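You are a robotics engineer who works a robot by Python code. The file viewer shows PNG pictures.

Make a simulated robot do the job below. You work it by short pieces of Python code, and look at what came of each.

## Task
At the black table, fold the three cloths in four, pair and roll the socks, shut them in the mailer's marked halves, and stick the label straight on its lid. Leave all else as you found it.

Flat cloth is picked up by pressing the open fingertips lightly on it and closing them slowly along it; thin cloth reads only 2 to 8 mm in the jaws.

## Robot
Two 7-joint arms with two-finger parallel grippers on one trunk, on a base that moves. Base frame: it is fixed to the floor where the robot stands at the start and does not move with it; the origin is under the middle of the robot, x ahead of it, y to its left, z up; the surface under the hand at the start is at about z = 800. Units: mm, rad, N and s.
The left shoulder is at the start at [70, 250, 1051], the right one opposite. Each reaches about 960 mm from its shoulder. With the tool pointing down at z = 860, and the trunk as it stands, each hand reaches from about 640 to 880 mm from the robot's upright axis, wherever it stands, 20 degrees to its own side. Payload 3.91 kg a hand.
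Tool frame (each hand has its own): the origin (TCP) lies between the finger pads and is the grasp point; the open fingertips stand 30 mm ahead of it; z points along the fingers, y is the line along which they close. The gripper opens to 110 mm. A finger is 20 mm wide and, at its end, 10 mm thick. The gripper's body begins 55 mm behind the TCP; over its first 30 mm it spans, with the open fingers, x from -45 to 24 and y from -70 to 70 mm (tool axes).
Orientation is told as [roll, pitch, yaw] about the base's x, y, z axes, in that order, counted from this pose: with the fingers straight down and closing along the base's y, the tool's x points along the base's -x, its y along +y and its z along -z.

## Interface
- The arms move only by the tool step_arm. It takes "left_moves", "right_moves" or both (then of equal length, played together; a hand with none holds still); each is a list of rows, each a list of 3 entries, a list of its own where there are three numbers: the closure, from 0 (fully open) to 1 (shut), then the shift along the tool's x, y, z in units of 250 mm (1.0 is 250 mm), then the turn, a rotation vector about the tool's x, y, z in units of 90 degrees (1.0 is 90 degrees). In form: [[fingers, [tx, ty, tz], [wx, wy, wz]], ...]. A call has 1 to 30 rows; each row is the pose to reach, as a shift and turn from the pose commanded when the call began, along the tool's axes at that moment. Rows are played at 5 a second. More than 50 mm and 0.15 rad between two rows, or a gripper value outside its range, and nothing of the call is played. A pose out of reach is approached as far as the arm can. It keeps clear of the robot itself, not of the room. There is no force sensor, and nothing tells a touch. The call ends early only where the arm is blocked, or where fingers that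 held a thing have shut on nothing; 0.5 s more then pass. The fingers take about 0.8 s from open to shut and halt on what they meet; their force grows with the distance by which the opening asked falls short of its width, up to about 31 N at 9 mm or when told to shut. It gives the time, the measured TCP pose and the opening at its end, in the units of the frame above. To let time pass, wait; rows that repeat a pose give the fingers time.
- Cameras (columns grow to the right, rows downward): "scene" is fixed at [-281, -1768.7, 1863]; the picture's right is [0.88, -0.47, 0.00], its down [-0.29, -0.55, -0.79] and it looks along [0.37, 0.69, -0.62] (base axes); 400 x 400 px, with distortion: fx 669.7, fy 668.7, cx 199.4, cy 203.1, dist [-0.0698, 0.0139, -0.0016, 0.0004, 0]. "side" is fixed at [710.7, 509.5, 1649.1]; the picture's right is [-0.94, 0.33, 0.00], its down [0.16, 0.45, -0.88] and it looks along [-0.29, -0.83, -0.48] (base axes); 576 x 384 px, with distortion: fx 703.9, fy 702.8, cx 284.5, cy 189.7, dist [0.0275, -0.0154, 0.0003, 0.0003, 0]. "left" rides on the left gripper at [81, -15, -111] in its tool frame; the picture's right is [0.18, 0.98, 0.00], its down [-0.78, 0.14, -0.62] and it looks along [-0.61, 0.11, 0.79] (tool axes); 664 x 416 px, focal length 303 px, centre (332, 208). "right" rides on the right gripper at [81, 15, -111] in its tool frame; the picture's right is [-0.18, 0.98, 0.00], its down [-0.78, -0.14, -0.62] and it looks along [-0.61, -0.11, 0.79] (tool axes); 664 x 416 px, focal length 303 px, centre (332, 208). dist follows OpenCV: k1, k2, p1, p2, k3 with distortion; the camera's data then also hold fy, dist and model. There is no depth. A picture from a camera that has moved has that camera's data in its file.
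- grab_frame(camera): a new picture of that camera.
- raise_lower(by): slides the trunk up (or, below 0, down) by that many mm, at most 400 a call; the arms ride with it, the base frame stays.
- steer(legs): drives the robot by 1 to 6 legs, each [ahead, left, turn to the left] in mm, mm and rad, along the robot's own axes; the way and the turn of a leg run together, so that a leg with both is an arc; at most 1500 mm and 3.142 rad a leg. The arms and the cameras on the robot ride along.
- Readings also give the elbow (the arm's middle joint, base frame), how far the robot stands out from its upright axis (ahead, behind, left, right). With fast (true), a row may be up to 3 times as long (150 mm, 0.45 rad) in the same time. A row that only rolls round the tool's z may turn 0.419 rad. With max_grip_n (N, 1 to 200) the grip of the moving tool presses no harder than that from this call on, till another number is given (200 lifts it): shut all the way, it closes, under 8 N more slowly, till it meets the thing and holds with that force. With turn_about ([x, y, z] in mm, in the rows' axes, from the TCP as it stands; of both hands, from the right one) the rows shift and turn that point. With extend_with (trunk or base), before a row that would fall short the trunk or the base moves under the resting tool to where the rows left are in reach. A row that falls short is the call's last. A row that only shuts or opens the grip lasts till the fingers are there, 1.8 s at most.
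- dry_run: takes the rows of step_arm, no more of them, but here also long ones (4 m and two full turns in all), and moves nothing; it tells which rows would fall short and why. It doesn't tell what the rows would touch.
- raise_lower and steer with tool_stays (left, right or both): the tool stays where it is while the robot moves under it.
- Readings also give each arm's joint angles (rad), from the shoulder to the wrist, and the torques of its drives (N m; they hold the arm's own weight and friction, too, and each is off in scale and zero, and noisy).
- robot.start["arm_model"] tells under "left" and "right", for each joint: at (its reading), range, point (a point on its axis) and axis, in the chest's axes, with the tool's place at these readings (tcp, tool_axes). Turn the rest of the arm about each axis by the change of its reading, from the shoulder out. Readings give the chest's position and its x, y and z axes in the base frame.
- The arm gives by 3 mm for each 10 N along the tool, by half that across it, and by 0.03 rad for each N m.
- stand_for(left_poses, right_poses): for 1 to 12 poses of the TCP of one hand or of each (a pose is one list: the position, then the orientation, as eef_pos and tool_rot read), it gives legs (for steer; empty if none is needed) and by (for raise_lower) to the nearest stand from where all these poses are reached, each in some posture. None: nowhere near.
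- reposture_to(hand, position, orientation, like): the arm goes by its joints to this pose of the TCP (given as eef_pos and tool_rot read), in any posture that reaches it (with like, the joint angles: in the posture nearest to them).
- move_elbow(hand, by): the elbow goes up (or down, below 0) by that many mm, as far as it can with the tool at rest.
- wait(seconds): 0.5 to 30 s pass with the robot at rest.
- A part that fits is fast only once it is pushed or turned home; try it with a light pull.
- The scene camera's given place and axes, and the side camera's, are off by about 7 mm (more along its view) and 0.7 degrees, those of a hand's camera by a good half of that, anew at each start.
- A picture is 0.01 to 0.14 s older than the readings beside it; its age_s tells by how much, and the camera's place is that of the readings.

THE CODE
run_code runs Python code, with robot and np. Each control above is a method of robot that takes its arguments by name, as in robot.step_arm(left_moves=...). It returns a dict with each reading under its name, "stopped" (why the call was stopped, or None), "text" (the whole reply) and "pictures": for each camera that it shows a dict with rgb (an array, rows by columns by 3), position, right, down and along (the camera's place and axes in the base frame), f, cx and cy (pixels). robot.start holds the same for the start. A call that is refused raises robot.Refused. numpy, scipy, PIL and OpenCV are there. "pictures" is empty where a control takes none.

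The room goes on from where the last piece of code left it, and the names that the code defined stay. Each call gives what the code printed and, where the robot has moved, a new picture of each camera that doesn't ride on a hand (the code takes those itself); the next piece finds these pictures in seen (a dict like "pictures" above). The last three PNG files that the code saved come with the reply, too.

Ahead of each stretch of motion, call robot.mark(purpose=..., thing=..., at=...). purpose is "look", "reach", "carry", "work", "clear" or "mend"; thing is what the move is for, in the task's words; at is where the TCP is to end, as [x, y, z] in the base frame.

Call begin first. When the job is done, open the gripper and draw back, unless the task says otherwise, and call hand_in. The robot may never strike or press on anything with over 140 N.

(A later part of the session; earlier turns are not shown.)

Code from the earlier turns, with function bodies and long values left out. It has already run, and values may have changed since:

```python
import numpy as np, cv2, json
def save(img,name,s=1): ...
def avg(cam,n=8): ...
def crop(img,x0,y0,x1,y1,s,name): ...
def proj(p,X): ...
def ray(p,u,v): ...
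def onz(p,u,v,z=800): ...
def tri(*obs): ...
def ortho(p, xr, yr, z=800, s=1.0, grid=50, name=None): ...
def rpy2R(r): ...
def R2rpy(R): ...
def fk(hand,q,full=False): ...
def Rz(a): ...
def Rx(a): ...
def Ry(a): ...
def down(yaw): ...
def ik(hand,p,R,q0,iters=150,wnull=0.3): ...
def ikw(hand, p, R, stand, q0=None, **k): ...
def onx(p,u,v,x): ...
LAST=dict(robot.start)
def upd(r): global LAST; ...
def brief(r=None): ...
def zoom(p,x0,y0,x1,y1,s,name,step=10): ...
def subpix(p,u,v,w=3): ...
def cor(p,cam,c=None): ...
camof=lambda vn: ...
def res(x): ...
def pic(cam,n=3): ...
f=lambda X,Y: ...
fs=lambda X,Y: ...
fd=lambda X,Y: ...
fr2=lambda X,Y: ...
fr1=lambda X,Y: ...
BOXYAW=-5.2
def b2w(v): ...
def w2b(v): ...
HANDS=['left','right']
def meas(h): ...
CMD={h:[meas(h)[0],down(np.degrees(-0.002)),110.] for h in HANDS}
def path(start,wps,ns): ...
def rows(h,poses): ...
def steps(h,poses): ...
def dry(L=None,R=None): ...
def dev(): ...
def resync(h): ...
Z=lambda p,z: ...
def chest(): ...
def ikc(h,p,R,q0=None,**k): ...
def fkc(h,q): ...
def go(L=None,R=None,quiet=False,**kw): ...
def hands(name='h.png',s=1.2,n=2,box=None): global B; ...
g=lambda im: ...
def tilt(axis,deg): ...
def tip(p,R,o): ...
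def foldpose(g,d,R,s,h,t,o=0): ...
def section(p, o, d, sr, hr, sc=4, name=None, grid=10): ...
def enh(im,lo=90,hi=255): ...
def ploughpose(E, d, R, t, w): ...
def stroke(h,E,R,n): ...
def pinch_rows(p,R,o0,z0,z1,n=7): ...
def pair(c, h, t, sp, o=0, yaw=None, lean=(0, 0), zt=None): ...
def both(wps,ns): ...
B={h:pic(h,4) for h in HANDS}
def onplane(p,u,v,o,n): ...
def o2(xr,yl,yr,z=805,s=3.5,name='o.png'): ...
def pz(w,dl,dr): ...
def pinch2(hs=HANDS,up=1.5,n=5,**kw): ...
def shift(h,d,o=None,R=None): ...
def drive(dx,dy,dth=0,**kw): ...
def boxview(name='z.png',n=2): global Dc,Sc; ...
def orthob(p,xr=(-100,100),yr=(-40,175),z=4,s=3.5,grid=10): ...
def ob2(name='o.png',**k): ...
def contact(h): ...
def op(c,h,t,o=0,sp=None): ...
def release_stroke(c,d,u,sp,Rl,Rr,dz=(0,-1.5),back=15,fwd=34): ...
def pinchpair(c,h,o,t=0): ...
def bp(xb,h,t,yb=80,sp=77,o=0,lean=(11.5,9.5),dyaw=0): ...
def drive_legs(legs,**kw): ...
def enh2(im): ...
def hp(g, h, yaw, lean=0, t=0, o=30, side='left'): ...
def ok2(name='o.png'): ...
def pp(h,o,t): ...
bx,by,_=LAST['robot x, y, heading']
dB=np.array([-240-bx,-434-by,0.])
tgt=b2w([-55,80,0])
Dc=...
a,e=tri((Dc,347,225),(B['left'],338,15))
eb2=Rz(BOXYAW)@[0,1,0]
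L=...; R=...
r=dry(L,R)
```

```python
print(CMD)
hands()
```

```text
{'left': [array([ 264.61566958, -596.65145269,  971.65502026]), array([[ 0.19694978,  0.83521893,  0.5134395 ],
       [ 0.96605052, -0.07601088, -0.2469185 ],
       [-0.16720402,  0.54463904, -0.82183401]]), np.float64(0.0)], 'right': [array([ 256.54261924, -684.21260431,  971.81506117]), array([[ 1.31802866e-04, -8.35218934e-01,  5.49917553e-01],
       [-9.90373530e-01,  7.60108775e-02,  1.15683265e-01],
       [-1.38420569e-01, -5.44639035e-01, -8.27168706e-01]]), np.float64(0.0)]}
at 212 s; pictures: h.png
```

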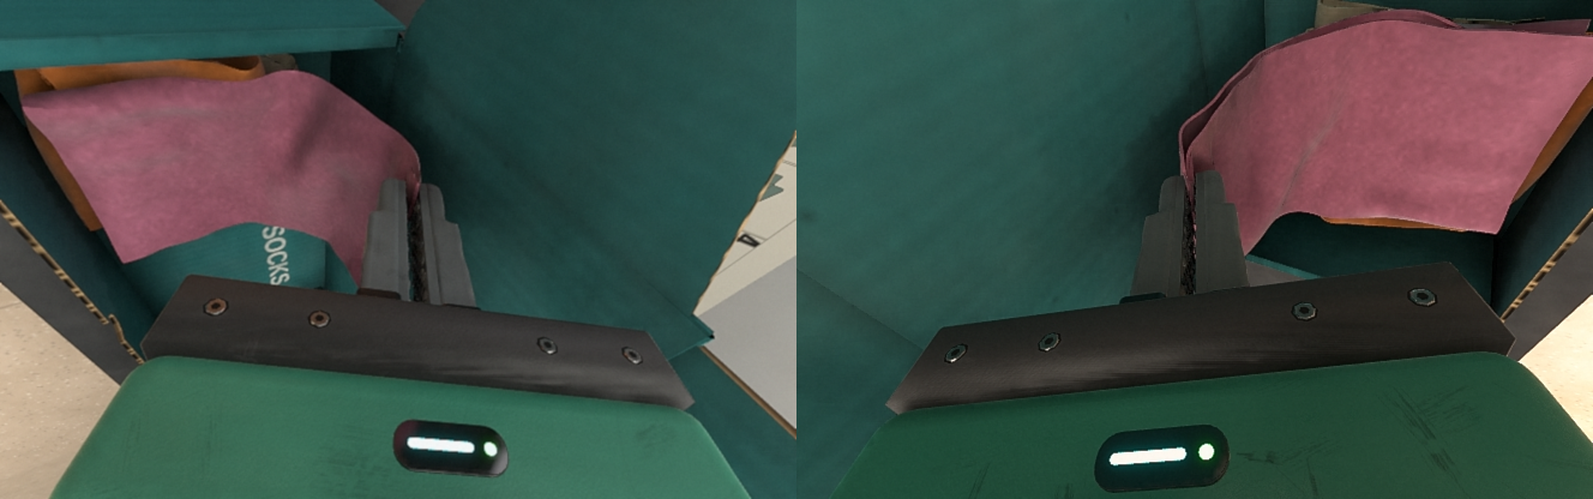

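```python
L,R=both([bp(24,116,22,yb=77),bp(-14,82,10,yb=76),bp(-50,46,0,yb=75)],[3,3,4])
r=dry(L,R)
if 'every row' in r['text']:
    robot.mark(purpose='work',thing='pink cloth',at=[float(v) for v in L[-1][0]])
    go(L,R)
    hands(); ob2(z=40)
```

```text
L 10 (np.float64(16.0), np.float64(0.07))
R 10 (np.float64(16.0), np.float64(0.07))
every row is in reach
t 214.4 stopped None
  left [ 175.7 -591.7  880. ] [  0.1 -11.5 -95.4] open 4.2 q [ 1.59 -0.1  -2.16  1.68  1.48 -0.78  0.16] elb [ 226. -248. 1274.]
  right [ 167.4 -679.7  880.9] [-0.3 -9.6 84.9] open 2.7 q [ 0.88  1.06 -1.41  2.18  1.1  -1.24 -0.38] elb [  -13. -1028.  1144.]
  base [-243.3, -436.3, -0.015] chest [-238.3, -438.3, 1275.4]
  dev left [ 1.1  0.8 -0.4] [-0.    -0.002 -0.003] tq [31.02, 4.0, 11.11, -1.44, 0.03, 0.15, 0.13]
  dev right [0.7 0.3 0.3] [ 0.002 -0.005  0.001] tq [13.15, 7.91, 7.52, 4.02, 0.01, -0.11, 0.13]
at 214 s; pictures: scene, side, h.png, o.png
```

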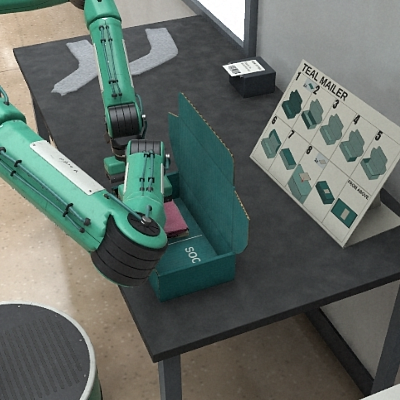

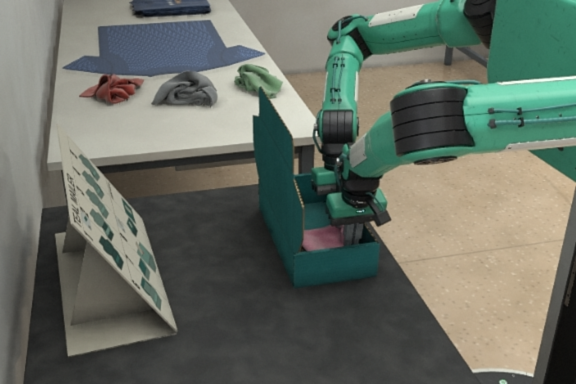

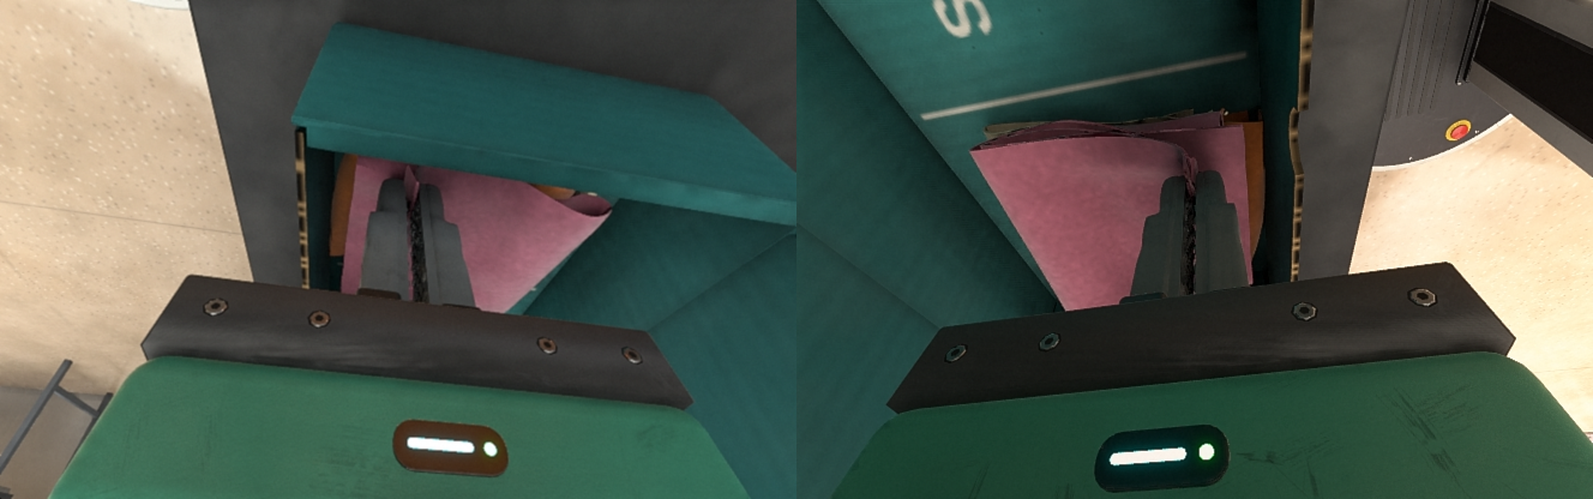

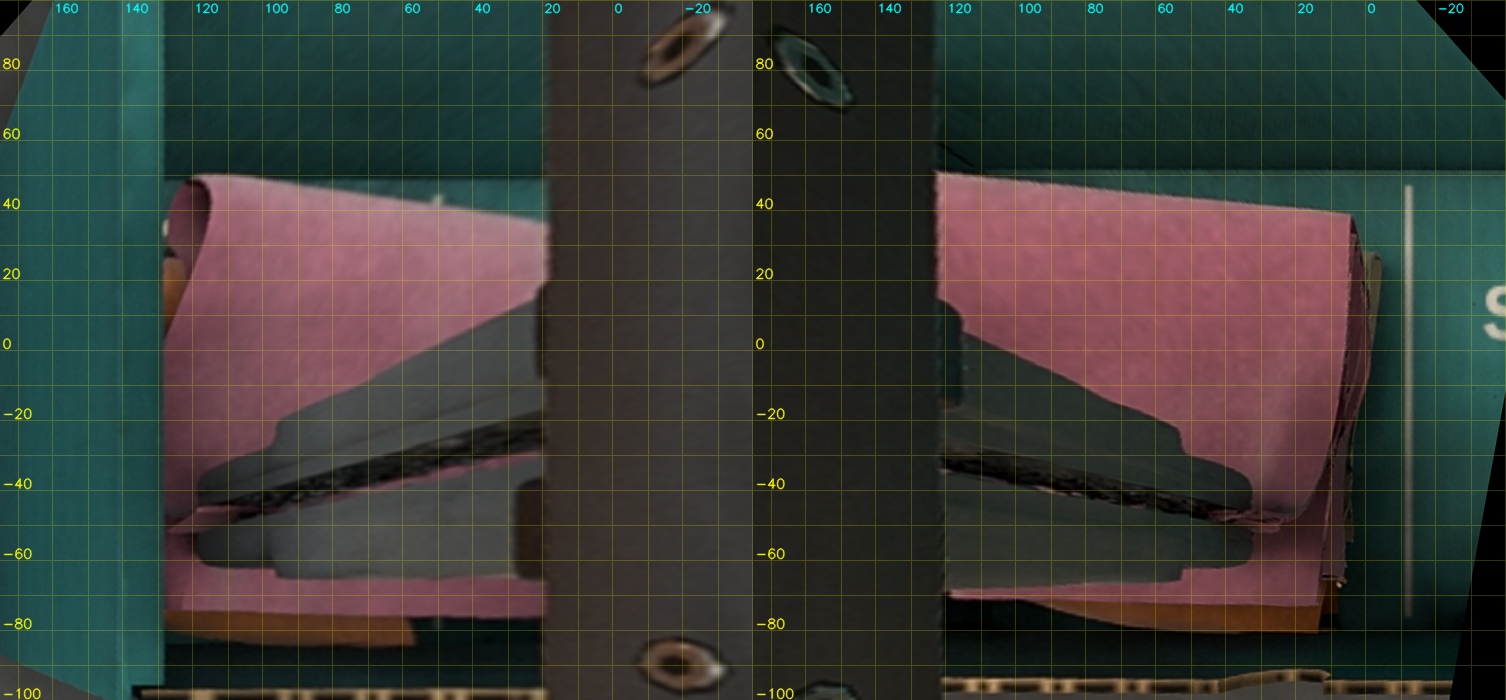

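```python
L,R=both([bp(-53,43,0,yb=75,o=24),bp(-53,70,0,yb=75,o=24)],[2,2])
r=dry(L,R)
if 'every row' in r['text']:
    robot.mark(purpose='clear',thing='pink cloth',at=[float(v) for v in L[-1][0]])
    go(L,R)
    hands(); ob2(z=40)
```

```text
L 4 (np.float64(18.8), np.float64(0.0))
R 4 (np.float64(18.8), np.float64(0.0))
every row is in reach
t 216.0 stopped None
  left [ 173.  -590.7  903.7] [  0.1 -11.5 -95.4] open 24.3 q [ 1.63 -0.09 -2.12  1.72  1.5  -0.81  0.17] elb [ 227. -242. 1288.]
  right [ 164.6 -679.5  905.2] [-0.3 -9.7 84.9] open 23.8 q [ 0.91  1.08 -1.38  2.22  1.14 -1.28 -0.36] elb [  -15. -1032.  1153.]
  base [-243.4, -436.3, -0.015] chest [-238.6, -438.0, 1275.4]
  dev left [ 1.4  1.5 -0.7] [-0.    -0.002 -0.003] tq [29.92, 2.5, 11.93, -2.24, 0.12, 0.32, 0.06]
  dev right [0.9 0.3 0.6] [ 0.003 -0.005  0.001] tq [12.46, 6.21, 7.3, 3.46, 0.03, 0.16, 0.07]
at 216 s; pictures: scene, side, h.png, o.png
```

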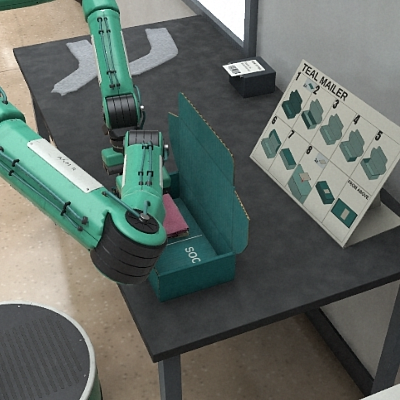

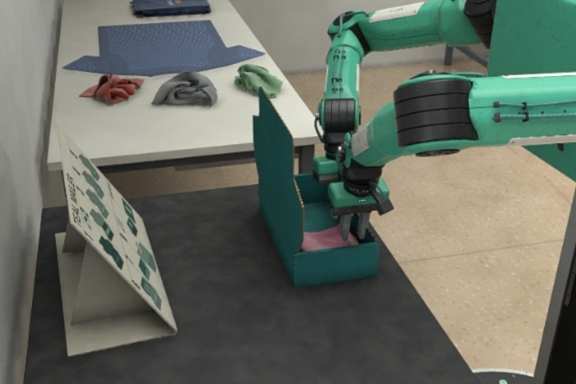

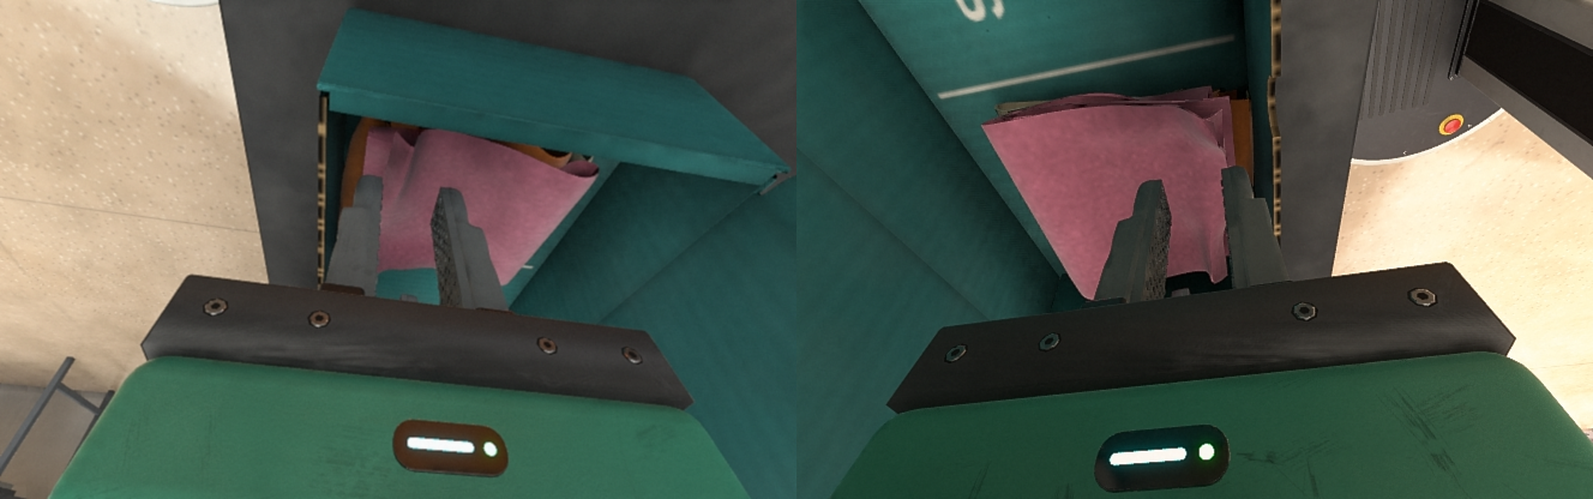

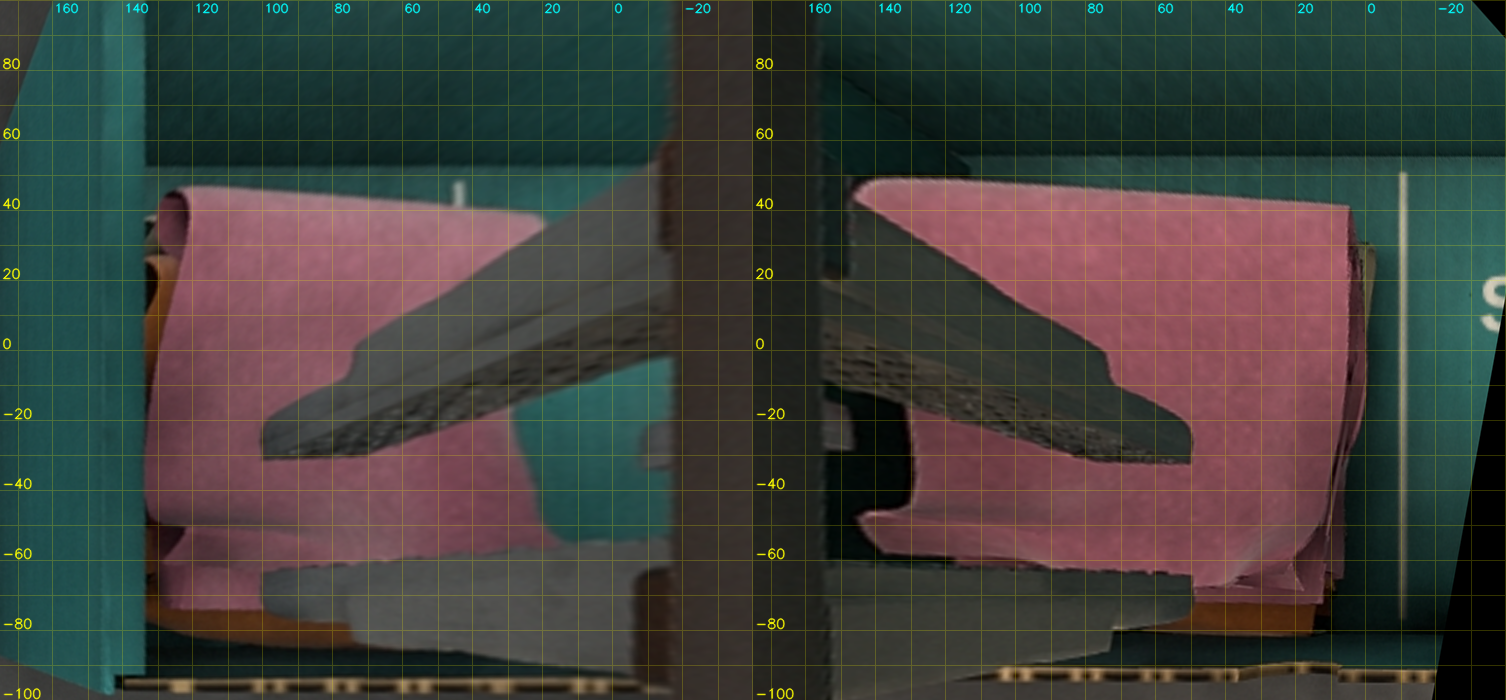

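```python
L,R=both([bp(-46,68,0,yb=75,o=4),bp(-58,29,0,yb=75,o=4)],[2,4])
r=dry(L,R)
if 'every row' in r['text']:
    robot.mark(purpose='work',thing='pink cloth',at=[float(v) for v in L[-1][0]])
    go(L,R)
    print([contact(h) for h in HANDS])
    hands()
```

```text
L 6 (np.float64(15.7), np.float64(0.0))
R 6 (np.float64(15.7), np.float64(0.0))
every row is in reach
t 218.2 stopped None
  left [ 168.2 -591.2  863.5] [ -0.1 -11.3 -95.4] open 4.1 q [ 1.57 -0.11 -2.17  1.68  1.45 -0.78  0.18] elb [ 225. -251. 1261.]
  right [ 159.9 -678.7  864.1] [ 0.  -9.5 84.9] open 3.7 q [ 0.85  1.06 -1.41  2.17  1.07 -1.22 -0.37] elb [  -17. -1027.  1135.]
  base [-243.4, -436.3, -0.015] chest [-238.3, -438.2, 1272.8]
  dev left [1.5 0.6 0.1] [ 0.004  0.002 -0.004] tq [30.59, 2.79, 11.57, -1.62, 0.14, 0.37, 0.11]
  dev right [1.2 0.6 0.5] [ 0.    -0.     0.002] tq [13.18, 7.87, 7.38, 3.9, -0.03, 0.07, 0.11]
[np.float64(0.10225886137516227), np.float64(0.5114319538830614)]
at 218 s; pictures: scene, side, h.png
```

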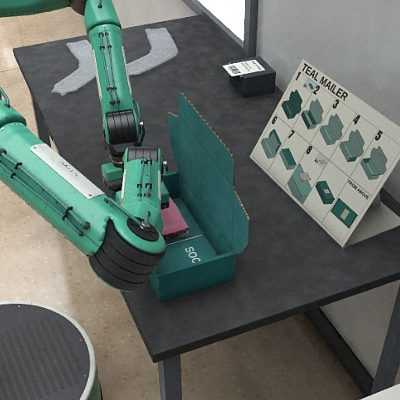

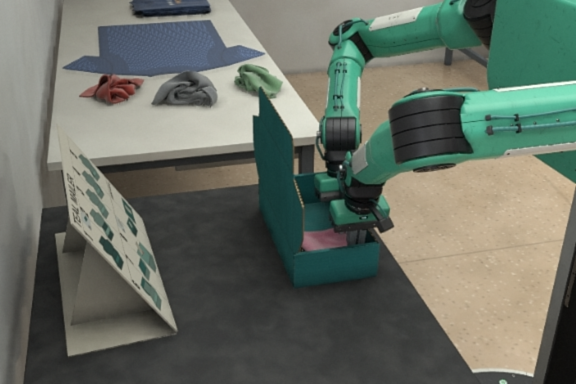

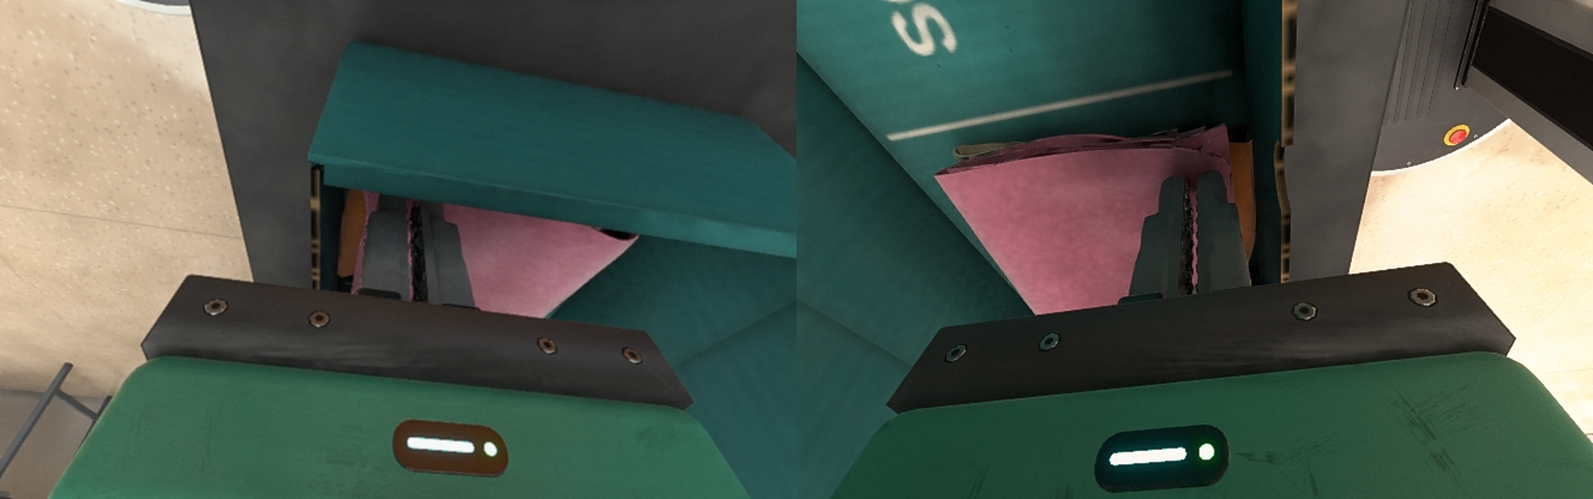

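```python
am=robot.start['arm_model']
for h in HANDS:
    print(h); 
    m=am[h]
    print(m if not isinstance(m,dict) else {k:(v if k!='joints' else None) for k,v in m.items()})
print({k:v for k,v in LAST.items() if k not in('pictures','text')})
Sc=pic('scene',8)
ortho(Sc,(100,800),(0,560),z=804,s=1.6,grid=50,name='o.png');
```

```text
left
{'at': [1.67517, 0.08936, -1.48056, 1.42873, 1.65492, -1.67744, 1.35472], 'range': [[-1.15192, 2.96706], [-0.40143, 2.56563], [-2.56563, 2.56563], [0.03491, 2.51327], [-2.86234, 2.86234], [-2.00713, 2.00713], [-3.00197, 3.00197]], 'point': [[66.8, 176.4, 0.2], [66.8, 252.0, 0.1], [185.7, 262.7, 12.8], [464.5, 268.0, 44.7], [509.8, 157.8, 60.1], [564.6, -86.0, 89.1], [565.2, -86.4, 34.1]], 'axis': [[0.0, -1.0, 0.0019], [-0.1071, 0.0019, 0.9942], [-0.9903, -0.0895, -0.1065], [0.1146, -0.0917, -0.9892], [-0.2182, 0.9691, -0.1151], [-0.9754, -0.2205, -0.0076], [-0.0094, 0.0067, 0.9999]], 'slides': [False, False, False, False, False, False, False], 'tcp': [566.4, -87.3, -100.9], 'tool_axes': [[-0.9999, -0.0063, -0.0093], [-0.0062, 1.0, -0.0068], [0.0094, -0.0067, -0.9999]]}
right
{'at': [0.44471, 2.08497, -0.23981, 2.20627, 2.08148, -1.48632, 0.44157], 'range': [[-1.15192, 2.96706], [-0.40143, 2.56563], [-2.56563, 2.56563], [0.03491, 2.51327], [-2.86234, 2.86234], [-2.00713, 2.00713], [-3.00197, 3.00197]], 'point': [[66.8, -172.4, 0.9], [66.8, -248.0, 1.0], [41.3, -352.4, 54.4], [1.0, -598.3, 183.7], [116.0, -563.6, 184.7], [343.2, -457.3, 165.7], [343.9, -457.6, 110.7]], 'axis': [[0.0, -1.0, 0.0019], [-0.9015, -0.0008, -0.4329], [-0.2129, -0.8698, 0.445], [-0.1521, 0.4794, 0.8643], [0.9031, 0.4227, -0.0755], [0.4246, -0.9053, 0.0113], [0.0128, -0.0065, -0.9999]], 'slides': [False, False, False, False, False, False, False], 'tcp': [345.6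, -458.5, -24.3], 'tool_axes': [[-0.9999, 0.0029, -0.0128], [0.003, 1.0, -0.0065], [0.0128, -0.0065, -0.9999]]}
{'stopped': None, 'time': 218.2, 'left_eef_pos': [168.2, -591.2, 863.5], 'left_tool_rot': [-0.002, -0.197, -1.665], 'left_opening': 4.1, 'left_joint angles': [1.567, -0.112, -2.171, 1.676, 1.45, -0.78, 0.185], 'left_joint torques': [30.59, 2.79, 11.57, -1.62, 0.14, 0.37, 0.11], 'left_elbow': [224.9, -251.1, 1261.0], 'right_eef_pos': [159.9, -678.7, 864.1], 'right_tool_rot': [0.0, -0.166, 1.482], 'right_opening': 3.7, 'right_joint angles': [0.85, 1.058, -1.414, 2.169, 1.066, -1.223, -0.368], 'right_joint torques': [13.18, 7.87, 7.38, 3.9, -0.03, 0.07, 0.11], 'right_elbow': [-17.1, -1026.8, 1134.8], 'trunk travel left (down, up)': [-708.0, 232.0], 'robot x, y, heading': [-243.4, -436.3, -0.015], 'stands out': [530.0, 290.0, 310.0, 660.0], 'chest position': [-238.3, -438.2, 1272.8], 'chest axes': [[0.9999, -0.0106, -0.0034], [0.0106, 0.9999, 0.0018], [0.0033, -0.0019, 1.0]], 'arm_model': {'left': {'at': [1.67517, 0.08936, -1.48056, 1.42873, 1.65492, -1.67744, 1.35472], 'range': [[-1.15192, 2.96706], [-0.40143, 2.56563], [-2.56563, 2.56563], [0.03491, 2.51327], [-2.86234, 2.86234], [-2.00713, 2.00713], [-3.00197, 3.00197]], 'point': [[66.8, 176.4, 0.2], [66.8, 252.0, 0.1], [185.7, 262.7, 12.8], [464.5, 268.0, 44.7], [509.8, 157.8, 60.1], [564.6, -86.0, 89.1], [565.2, -86.4, 34.1]], 'axis': [[0.0, -1.0, 0.0019], [-0.1071, 0.0019, 0.9942], [-0.9903, -0.0895, -0.1065], [0.1146, -0.0917, -0.9892], [-0.2182, 0.9691, -0.1151], [-0.9754, -0.2205, -0.0076], [-0.0094, 0.0067, 0.9999]], 'slides': [False, False, False, False, False, False, False], 'tcp': [566.4, -87.3, -100.9], 'tool_axes': [[-0.9999, -0.0063, -0.0093], [-0.0062, 1.0, -0.0068], [0.0094, -0.0067, -0.9999]]}, 'right':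 {'at': [0.44471, 2.08497, -0.23981, 2.20627, 2.08148, -1.48632, 0.44157], 'range': [[-1.15192, 2.96706], [-0.40143, 2.56563], [-2.56563, 2.56563], [0.03491, 2.51327], [-2.86234, 2.86234], [-2.00713, 2.00713], [-3.00197, 3.00197]], 'point': [[66.8, -172.4, 0.9], [66.8, -248.0, 1.0], [41.3, -352.4, 54.4], [1.0, -598.3, 183.7], [116.0, -563.6, 184.7], [343.2, -457.3, 165.7], [343.9, -457.6, 110.7]], 'axis': [[0.0, -1.0, 0.0019], [-0.9015, -0.0008, -0.4329], [-0.2129, -0.8698, 0.445], [-0.1521, 0.4794, 0.8643], [0.9031, 0.4227, -0.0755], [0.4246, -0.9053, 0.0113], [0.0128, -0.0065, -0.9999]], 'slides': [False, False, False, False, False, False, False], 'tcp': [345.6, -458.5, -24.3], 'tool_axes': [[-0.9999, 0.0029, -0.0128], [0.003, 1.0, -0.0065], [0.0128, -0.0065, -0.9999]]}}, "left joints allow a turn about the tool's z of": [2.967, -2.618], "right joints allow a turn about the tool's z of": [2.618, -2.793]}
at 218 s; pictures: o.png
```

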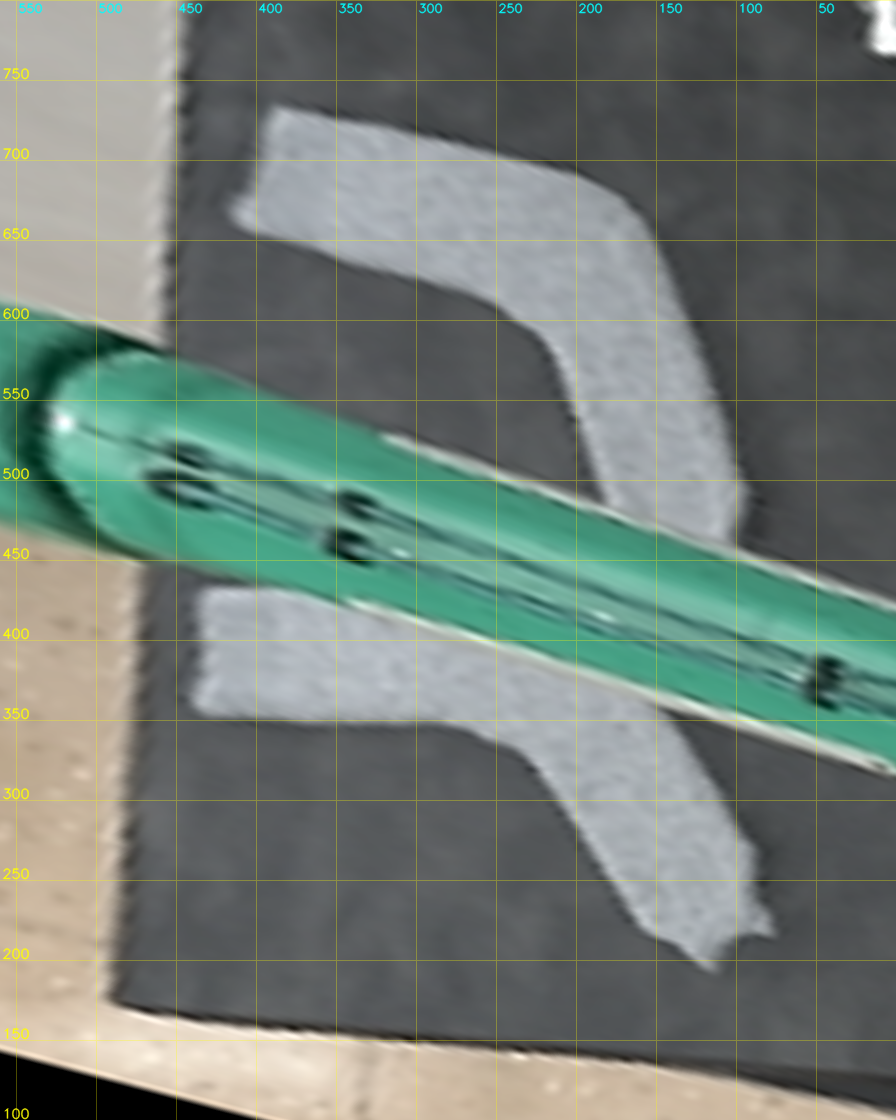

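```python
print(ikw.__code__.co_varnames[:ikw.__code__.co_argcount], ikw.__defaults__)
def tst(h,ps,st,q0=None):
    q=np.array(LAST[h+'_joint angles']) if q0 is None else q0; out=[]
    for p,R,o in ps:
        q,e,m,pts=ikw(h,p,R,st,q0=q)
        out.append((round(e,1),round(m.min(),2),int(m.argmin())+1,np.round(q,2).tolist()))
    return out
Lp=[hp((660,402,0),180,-42,side='left'),hp((660,402,0),0,-42,side='left'),hp((450,350,0),180,-30,side='left'),hp((365,430,0),0,-28,side='left')]
Rp=[hp((450,150,0),180,-42,side='right'),hp((450,150,0),0,-42,side='right'),hp((330,70,0),180,-30,side='right'),hp((230,140,0),0,-28,side='right')]
for st in [(-150,250,0,1200),(-140,280,0,1200),(-150,330,-15,1200),(-150,330,-15,1270),(-150,280,0,1270)]:
    print(st)
    try:
        for h,ps in(('left',Lp),('right',Rp)):
            for x in tst(h,ps,st): print('  ',h,x)
    except Exception as e: print(e); break
```

```text
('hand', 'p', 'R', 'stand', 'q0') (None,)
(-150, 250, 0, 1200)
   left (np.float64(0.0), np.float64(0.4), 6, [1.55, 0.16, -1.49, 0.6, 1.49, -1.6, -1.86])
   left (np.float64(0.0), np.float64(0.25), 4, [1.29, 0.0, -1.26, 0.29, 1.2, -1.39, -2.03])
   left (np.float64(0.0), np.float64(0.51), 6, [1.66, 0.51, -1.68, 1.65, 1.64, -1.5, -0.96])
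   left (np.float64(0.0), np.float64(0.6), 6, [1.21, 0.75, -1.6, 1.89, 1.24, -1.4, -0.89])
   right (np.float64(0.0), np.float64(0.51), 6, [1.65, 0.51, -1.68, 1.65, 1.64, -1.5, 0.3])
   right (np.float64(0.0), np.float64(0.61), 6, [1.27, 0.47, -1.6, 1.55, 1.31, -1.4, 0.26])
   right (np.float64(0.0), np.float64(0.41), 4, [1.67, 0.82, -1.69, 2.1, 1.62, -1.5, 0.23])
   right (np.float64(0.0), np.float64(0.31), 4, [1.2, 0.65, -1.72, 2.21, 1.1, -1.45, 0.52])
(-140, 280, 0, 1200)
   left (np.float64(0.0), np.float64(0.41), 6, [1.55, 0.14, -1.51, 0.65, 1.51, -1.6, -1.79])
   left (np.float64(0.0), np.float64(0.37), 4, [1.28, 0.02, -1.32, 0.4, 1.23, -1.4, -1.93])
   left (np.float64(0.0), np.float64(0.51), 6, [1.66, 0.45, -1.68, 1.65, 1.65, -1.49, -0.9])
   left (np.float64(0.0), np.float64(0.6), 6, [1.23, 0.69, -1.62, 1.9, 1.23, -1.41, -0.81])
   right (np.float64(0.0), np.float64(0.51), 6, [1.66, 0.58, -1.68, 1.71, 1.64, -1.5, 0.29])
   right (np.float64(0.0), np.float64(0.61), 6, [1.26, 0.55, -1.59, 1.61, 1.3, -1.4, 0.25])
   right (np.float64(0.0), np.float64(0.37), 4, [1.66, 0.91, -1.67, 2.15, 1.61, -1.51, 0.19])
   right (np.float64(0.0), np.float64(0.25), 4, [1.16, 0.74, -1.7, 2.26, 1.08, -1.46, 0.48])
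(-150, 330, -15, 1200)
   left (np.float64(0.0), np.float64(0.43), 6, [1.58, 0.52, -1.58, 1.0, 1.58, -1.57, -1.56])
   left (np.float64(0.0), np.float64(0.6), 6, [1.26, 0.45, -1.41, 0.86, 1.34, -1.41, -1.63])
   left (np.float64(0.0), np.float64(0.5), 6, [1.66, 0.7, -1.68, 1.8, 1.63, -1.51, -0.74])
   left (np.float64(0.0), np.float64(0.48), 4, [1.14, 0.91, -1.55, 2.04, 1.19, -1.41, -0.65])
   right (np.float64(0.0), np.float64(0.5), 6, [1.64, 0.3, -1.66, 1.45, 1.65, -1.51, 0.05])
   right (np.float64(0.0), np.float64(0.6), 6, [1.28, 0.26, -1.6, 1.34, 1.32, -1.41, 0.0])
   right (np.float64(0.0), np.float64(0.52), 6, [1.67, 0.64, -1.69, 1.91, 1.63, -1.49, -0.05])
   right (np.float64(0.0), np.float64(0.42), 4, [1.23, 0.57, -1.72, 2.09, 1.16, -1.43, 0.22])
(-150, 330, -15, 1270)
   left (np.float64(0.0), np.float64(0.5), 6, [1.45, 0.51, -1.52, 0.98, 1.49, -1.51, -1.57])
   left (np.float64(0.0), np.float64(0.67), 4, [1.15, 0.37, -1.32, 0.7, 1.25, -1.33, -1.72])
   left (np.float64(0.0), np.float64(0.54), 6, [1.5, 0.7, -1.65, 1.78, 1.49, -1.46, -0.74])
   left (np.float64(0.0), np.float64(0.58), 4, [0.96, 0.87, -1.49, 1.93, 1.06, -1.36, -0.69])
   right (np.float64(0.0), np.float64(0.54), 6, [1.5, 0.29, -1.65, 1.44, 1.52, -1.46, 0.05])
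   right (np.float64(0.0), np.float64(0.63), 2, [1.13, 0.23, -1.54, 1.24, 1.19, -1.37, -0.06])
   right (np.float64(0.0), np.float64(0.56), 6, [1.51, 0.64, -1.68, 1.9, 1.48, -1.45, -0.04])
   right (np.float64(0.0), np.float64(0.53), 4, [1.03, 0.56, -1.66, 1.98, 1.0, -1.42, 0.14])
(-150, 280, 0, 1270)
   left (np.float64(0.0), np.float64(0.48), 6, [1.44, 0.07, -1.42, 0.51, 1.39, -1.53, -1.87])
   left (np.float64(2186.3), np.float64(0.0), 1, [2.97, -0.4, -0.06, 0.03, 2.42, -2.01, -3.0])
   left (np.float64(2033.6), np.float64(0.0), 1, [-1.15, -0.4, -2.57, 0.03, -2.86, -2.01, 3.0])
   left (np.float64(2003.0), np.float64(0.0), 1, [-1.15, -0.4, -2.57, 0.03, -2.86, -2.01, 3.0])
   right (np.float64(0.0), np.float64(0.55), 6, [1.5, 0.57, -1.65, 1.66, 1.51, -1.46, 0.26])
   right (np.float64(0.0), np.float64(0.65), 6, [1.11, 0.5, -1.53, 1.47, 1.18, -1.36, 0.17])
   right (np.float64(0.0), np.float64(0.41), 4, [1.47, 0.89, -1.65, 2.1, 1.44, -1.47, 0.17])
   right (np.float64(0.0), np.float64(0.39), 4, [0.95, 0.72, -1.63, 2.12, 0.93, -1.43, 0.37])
at 218 s; pictures: none, as the robot has not moved
```

```python
w1=bp(-57,70,0,yb=75,o=4); w2=bp(-40,150,0,yb=85,sp=100,o=30,lean=(8,7))
L=path(CMD['left'],[w1[0],w2[0],hp((285,-380,0),200,-14,side='left'),hp((493,-117,0),200,-23,side='left')],[2,3,6,9])
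R=path(CMD['right'],[w1[1],w2[1],hp((195,-610,0),200,-14,side='right'),hp((227,-463,0),200,-23,side='right')],[2,3,6,9])
r=dry(L,R)
if 'every row' in r['text']:
    robot.mark(purpose='clear',thing='pink cloth',at=[float(v) for v in L[-1][0]])
    go(L,R)
    boxview(); hands()
```

```text
L 20 (np.float64(44.3), np.float64(0.035))
R 20 (np.float64(31.3), np.float64(0.033))
every row is in reach
t 223.3 stopped None
  left [ 494.3 -116.2 1034.4] [ 2.000e-01 -1.000e-01 -1.129e+02] open 29.6 q [ 1.78  0.62 -2.1   1.17  1.89 -1.26 -1.5 ] elb [ 163.   28. 1331.]
  right [ 228.3 -462.6 1034.8] [-0.1  0.1 66.9] open 29.9 q [ 1.25  0.39 -1.34  1.97  1.33 -1.78  0.34] elb [ 183. -824. 1156.]
  base [-243.4, -436.3, -0.015] chest [-236.9, -435.1, 1271.7]
  dev left [ 1.3  0.8 -0.6] [-0.003 -0.002  0.002] tq [38.04, -0.29, 11.43, -4.29, 0.02, 0.11, 0.06]
  dev right [ 1.3  0.4 -0.2] [-0.003 -0.001 -0.002] tq [20.62, -0.09, 9.02, 2.09, -0.16, 0.03, 0.04]
at 223 s; pictures: scene, side, z.png, h.png
```

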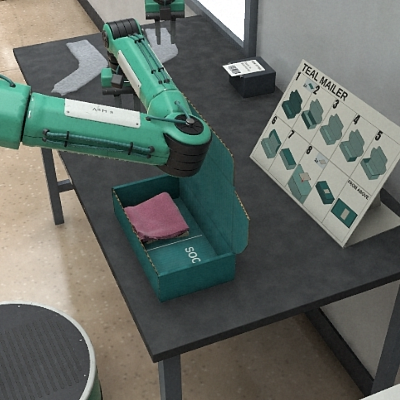

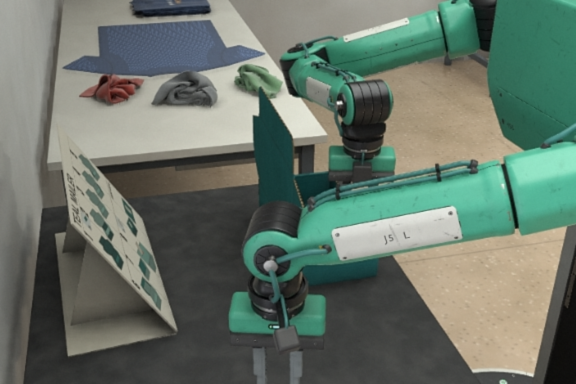

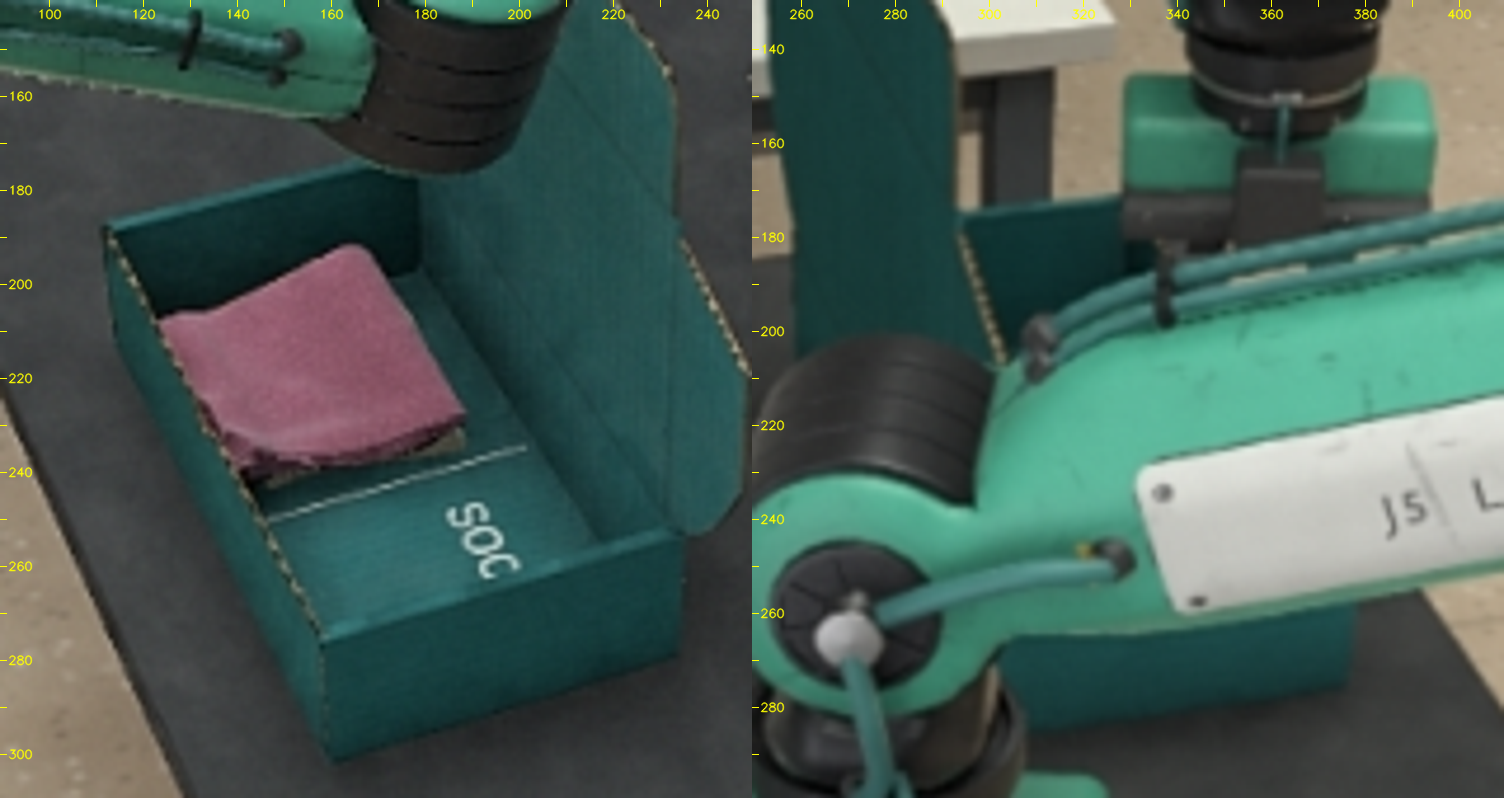

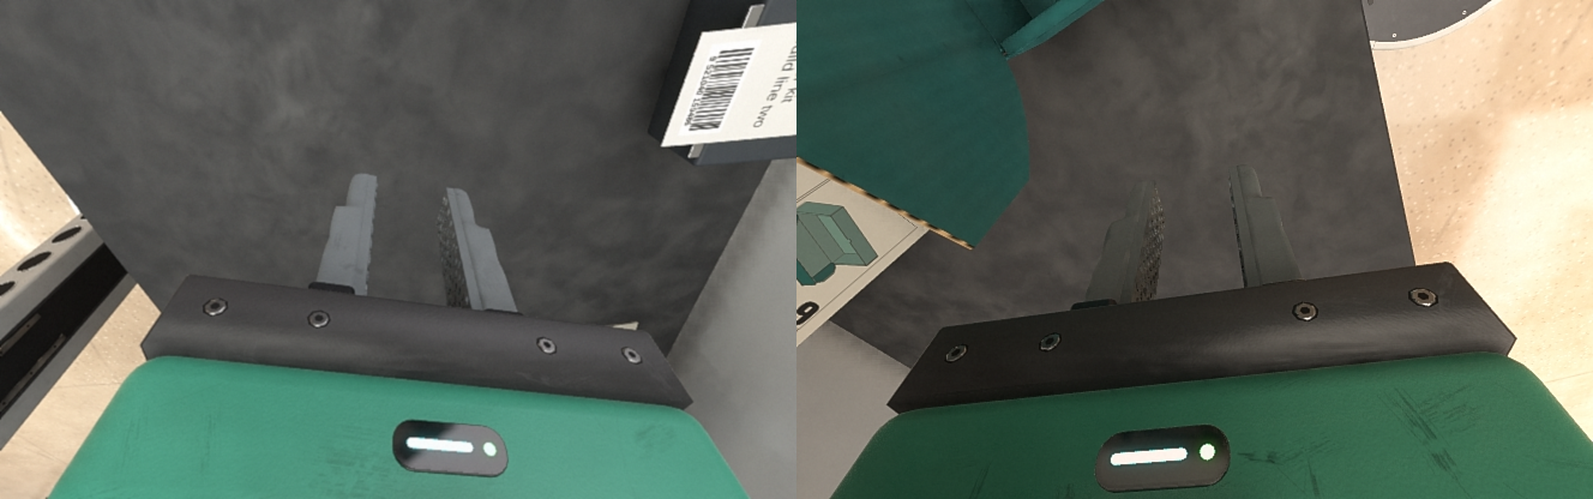

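```python
LAB1=pic('left',4); LABS=pic('scene',8)
def drive_to(x,y,hd,**kw):
    x0,y0,th=LAST['robot x, y, heading']; dth=np.radians(hd)-th
    v=Rz(-np.degrees(th+dth/2))@[x-x0,y-y0,0]/np.sinc(dth/2/np.pi)
    r=upd(robot.steer(legs=[[float(v[0]),float(v[1]),float(dth)]],**kw))
    if r['stopped']: print('!!!',r['text'])
    for h in HANDS: resync(h)
    brief(); return r
robot.mark(purpose='reach',thing='socks',at=[640,400,1035])
drive_to(-160,340,-20)
hands(n=4)
save(np.hstack([ortho(B[h],(150,780),(40,500),z=804,s=1.6,grid=50) for h in HANDS]),'o.png')
```

```text
t 227.6 stopped None
  left [ 641.7  404.7 1033.6] [ 2.000e-01 -1.000e-01 -1.324e+02] open 29.6 q [ 1.78  0.62 -2.09  1.17  1.89 -1.26 -1.5 ] elb [ 378.  652. 1330.]
  right [ 275.4  167.2 1034.8] [ 0.   0.1 47.4] open 29.9 q [ 1.25  0.39 -1.34  1.97  1.33 -1.78  0.34] elb [ 111. -158. 1156.]
  base [-161.6, 346.8, -0.348] chest [-154.0, 348.6, 1271.6]
at 228 s; pictures: scene, side, h.png, o.png
```

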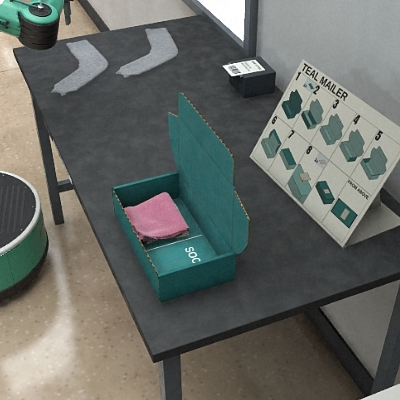

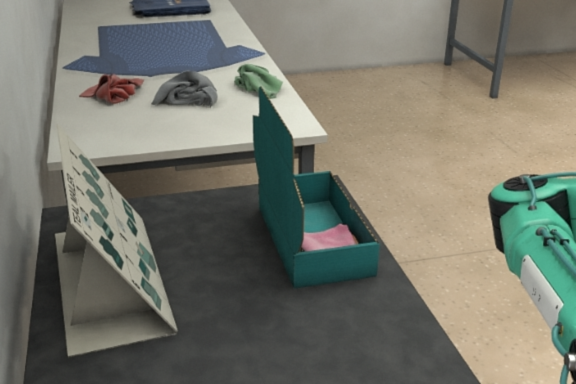

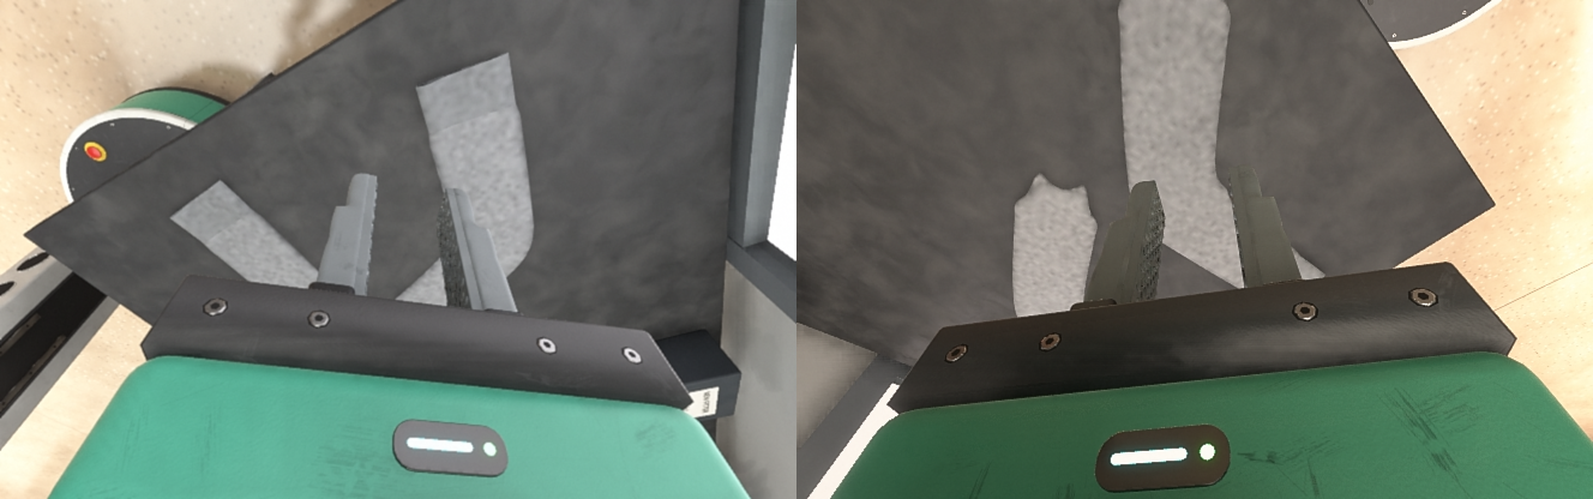

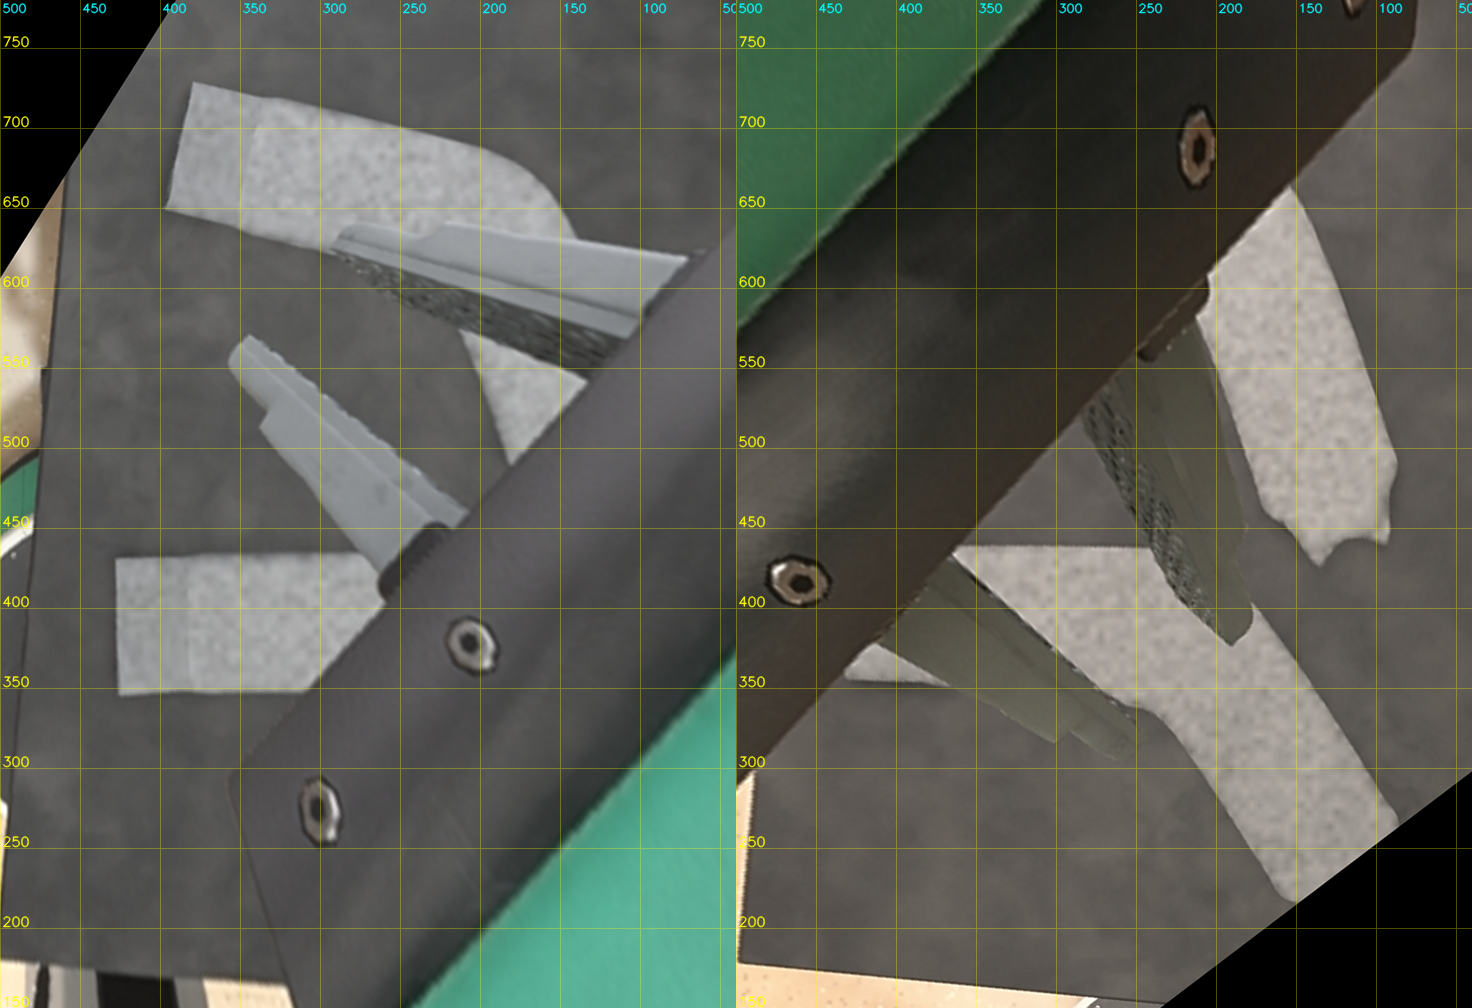

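```python
SK0=dict(B); Sc=pic('scene',10); SKS=Sc
a=zoom(B['left'],330,30,470,160,6,None); b=zoom(B['right'],160,120,300,250,6,None)
save(np.hstack([a,b]),'z.png')
im=ortho(Sc,(150,780),(40,500),z=804,s=1,grid=0)
g=cv2.GaussianBlur(im.mean(2).astype(np.float32),(0,0),1.5)
m=(g>125).astype(np.uint8)
n,lab,st,cen=cv2.connectedComponentsWithStats(m)
print(st,cen)
def w(rc): return np.c_[780-rc[:,0],500-rc[:,1]]
near=w(np.argwhere(lab==lab[780-390,500-350])); far=w(np.argwhere(lab==lab[780-680,500-330]))
print(len(near),len(far),near.mean(0),far.mean(0))
from scipy.spatial import cKDTree
T=cKDTree(near); best=None
from scipy.optimize import minimize
def cost(x):
    P=(far[::7]-far.mean(0))@Rz(x[2])[:2,:2].T+near.mean(0)+x[:2]
    return (T.query(P)[0]**2).mean()
r=minimize(cost,[0,0,13],method='Nelder-Mead',options=dict(initial_simplex=[[0,0,13],[3,0,13],[0,3,13],[0,0,15]])); print(r.x,r.fun)
FC=far.mean(0); NC=near.mean(0)+r.x[:2]; DY=r.x[2]
def f2n(p): return (np.array(p[:2],float)-FC)@Rz(DY)[:2,:2].T+NC
print(f2n((649,397)),f2n((728,379)),f2n((427,135)),f2n((441,92)))
im2=ortho(Sc,(150,780),(40,500),z=804,s=1.6,grid=50)
for P,c in ((f2n_all:=((far-FC)@Rz(DY)[:2,:2].T+NC),(255,0,0)),):
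    mm=np.zeros(im2.shape[:2],np.uint8); mm[((780-P[:,0])*1.6).astype(int),((500-P[:,1])*1.6).astype(int)]=1
    mm=cv2.morphologyEx(mm,cv2.MORPH_CLOSE,np.ones((5,5),np.uint8)); cs,_=cv2.findContours(mm,cv2.RETR_EXTERNAL,cv2.CHAIN_APPROX_NONE); cv2.drawContours(im2,cs,-1,c,1)
save(im2,'o.png')
```

```text
[[     0      0    460    630 203699]
 [     0      0     54    240  10867]
 [    88     49    316    303  34639]
 [     0    280      7      3     18]
 [     0    280     30    163   4117]
 [    61    345    347    237  34309]
 [   411    556      7      5     25]
 [     0    565    162     65   2126]] [[236.03807579 326.71791221]
 [ 22.59519647 111.06754394]
 [272.62175582 170.57937585]
 [  2.66666667 281.16666667]
 [ 13.00267185 358.49064853]
 [250.10323822 427.62578332]
 [414.32       558.12      ]
 [ 44.57337723 615.23283161]]
34309 34639 [352.37421668 249.89676178] [609.42062415 227.37824418]
[-0.33018227 -0.32523625 14.09204649] 0.277895902762596
[349.13273253 423.72545562] [430.13793936 425.50210056] [197.60549844 115.55748628] [221.65383616  77.26026115]
at 228 s; pictures: z.png, o.png
```

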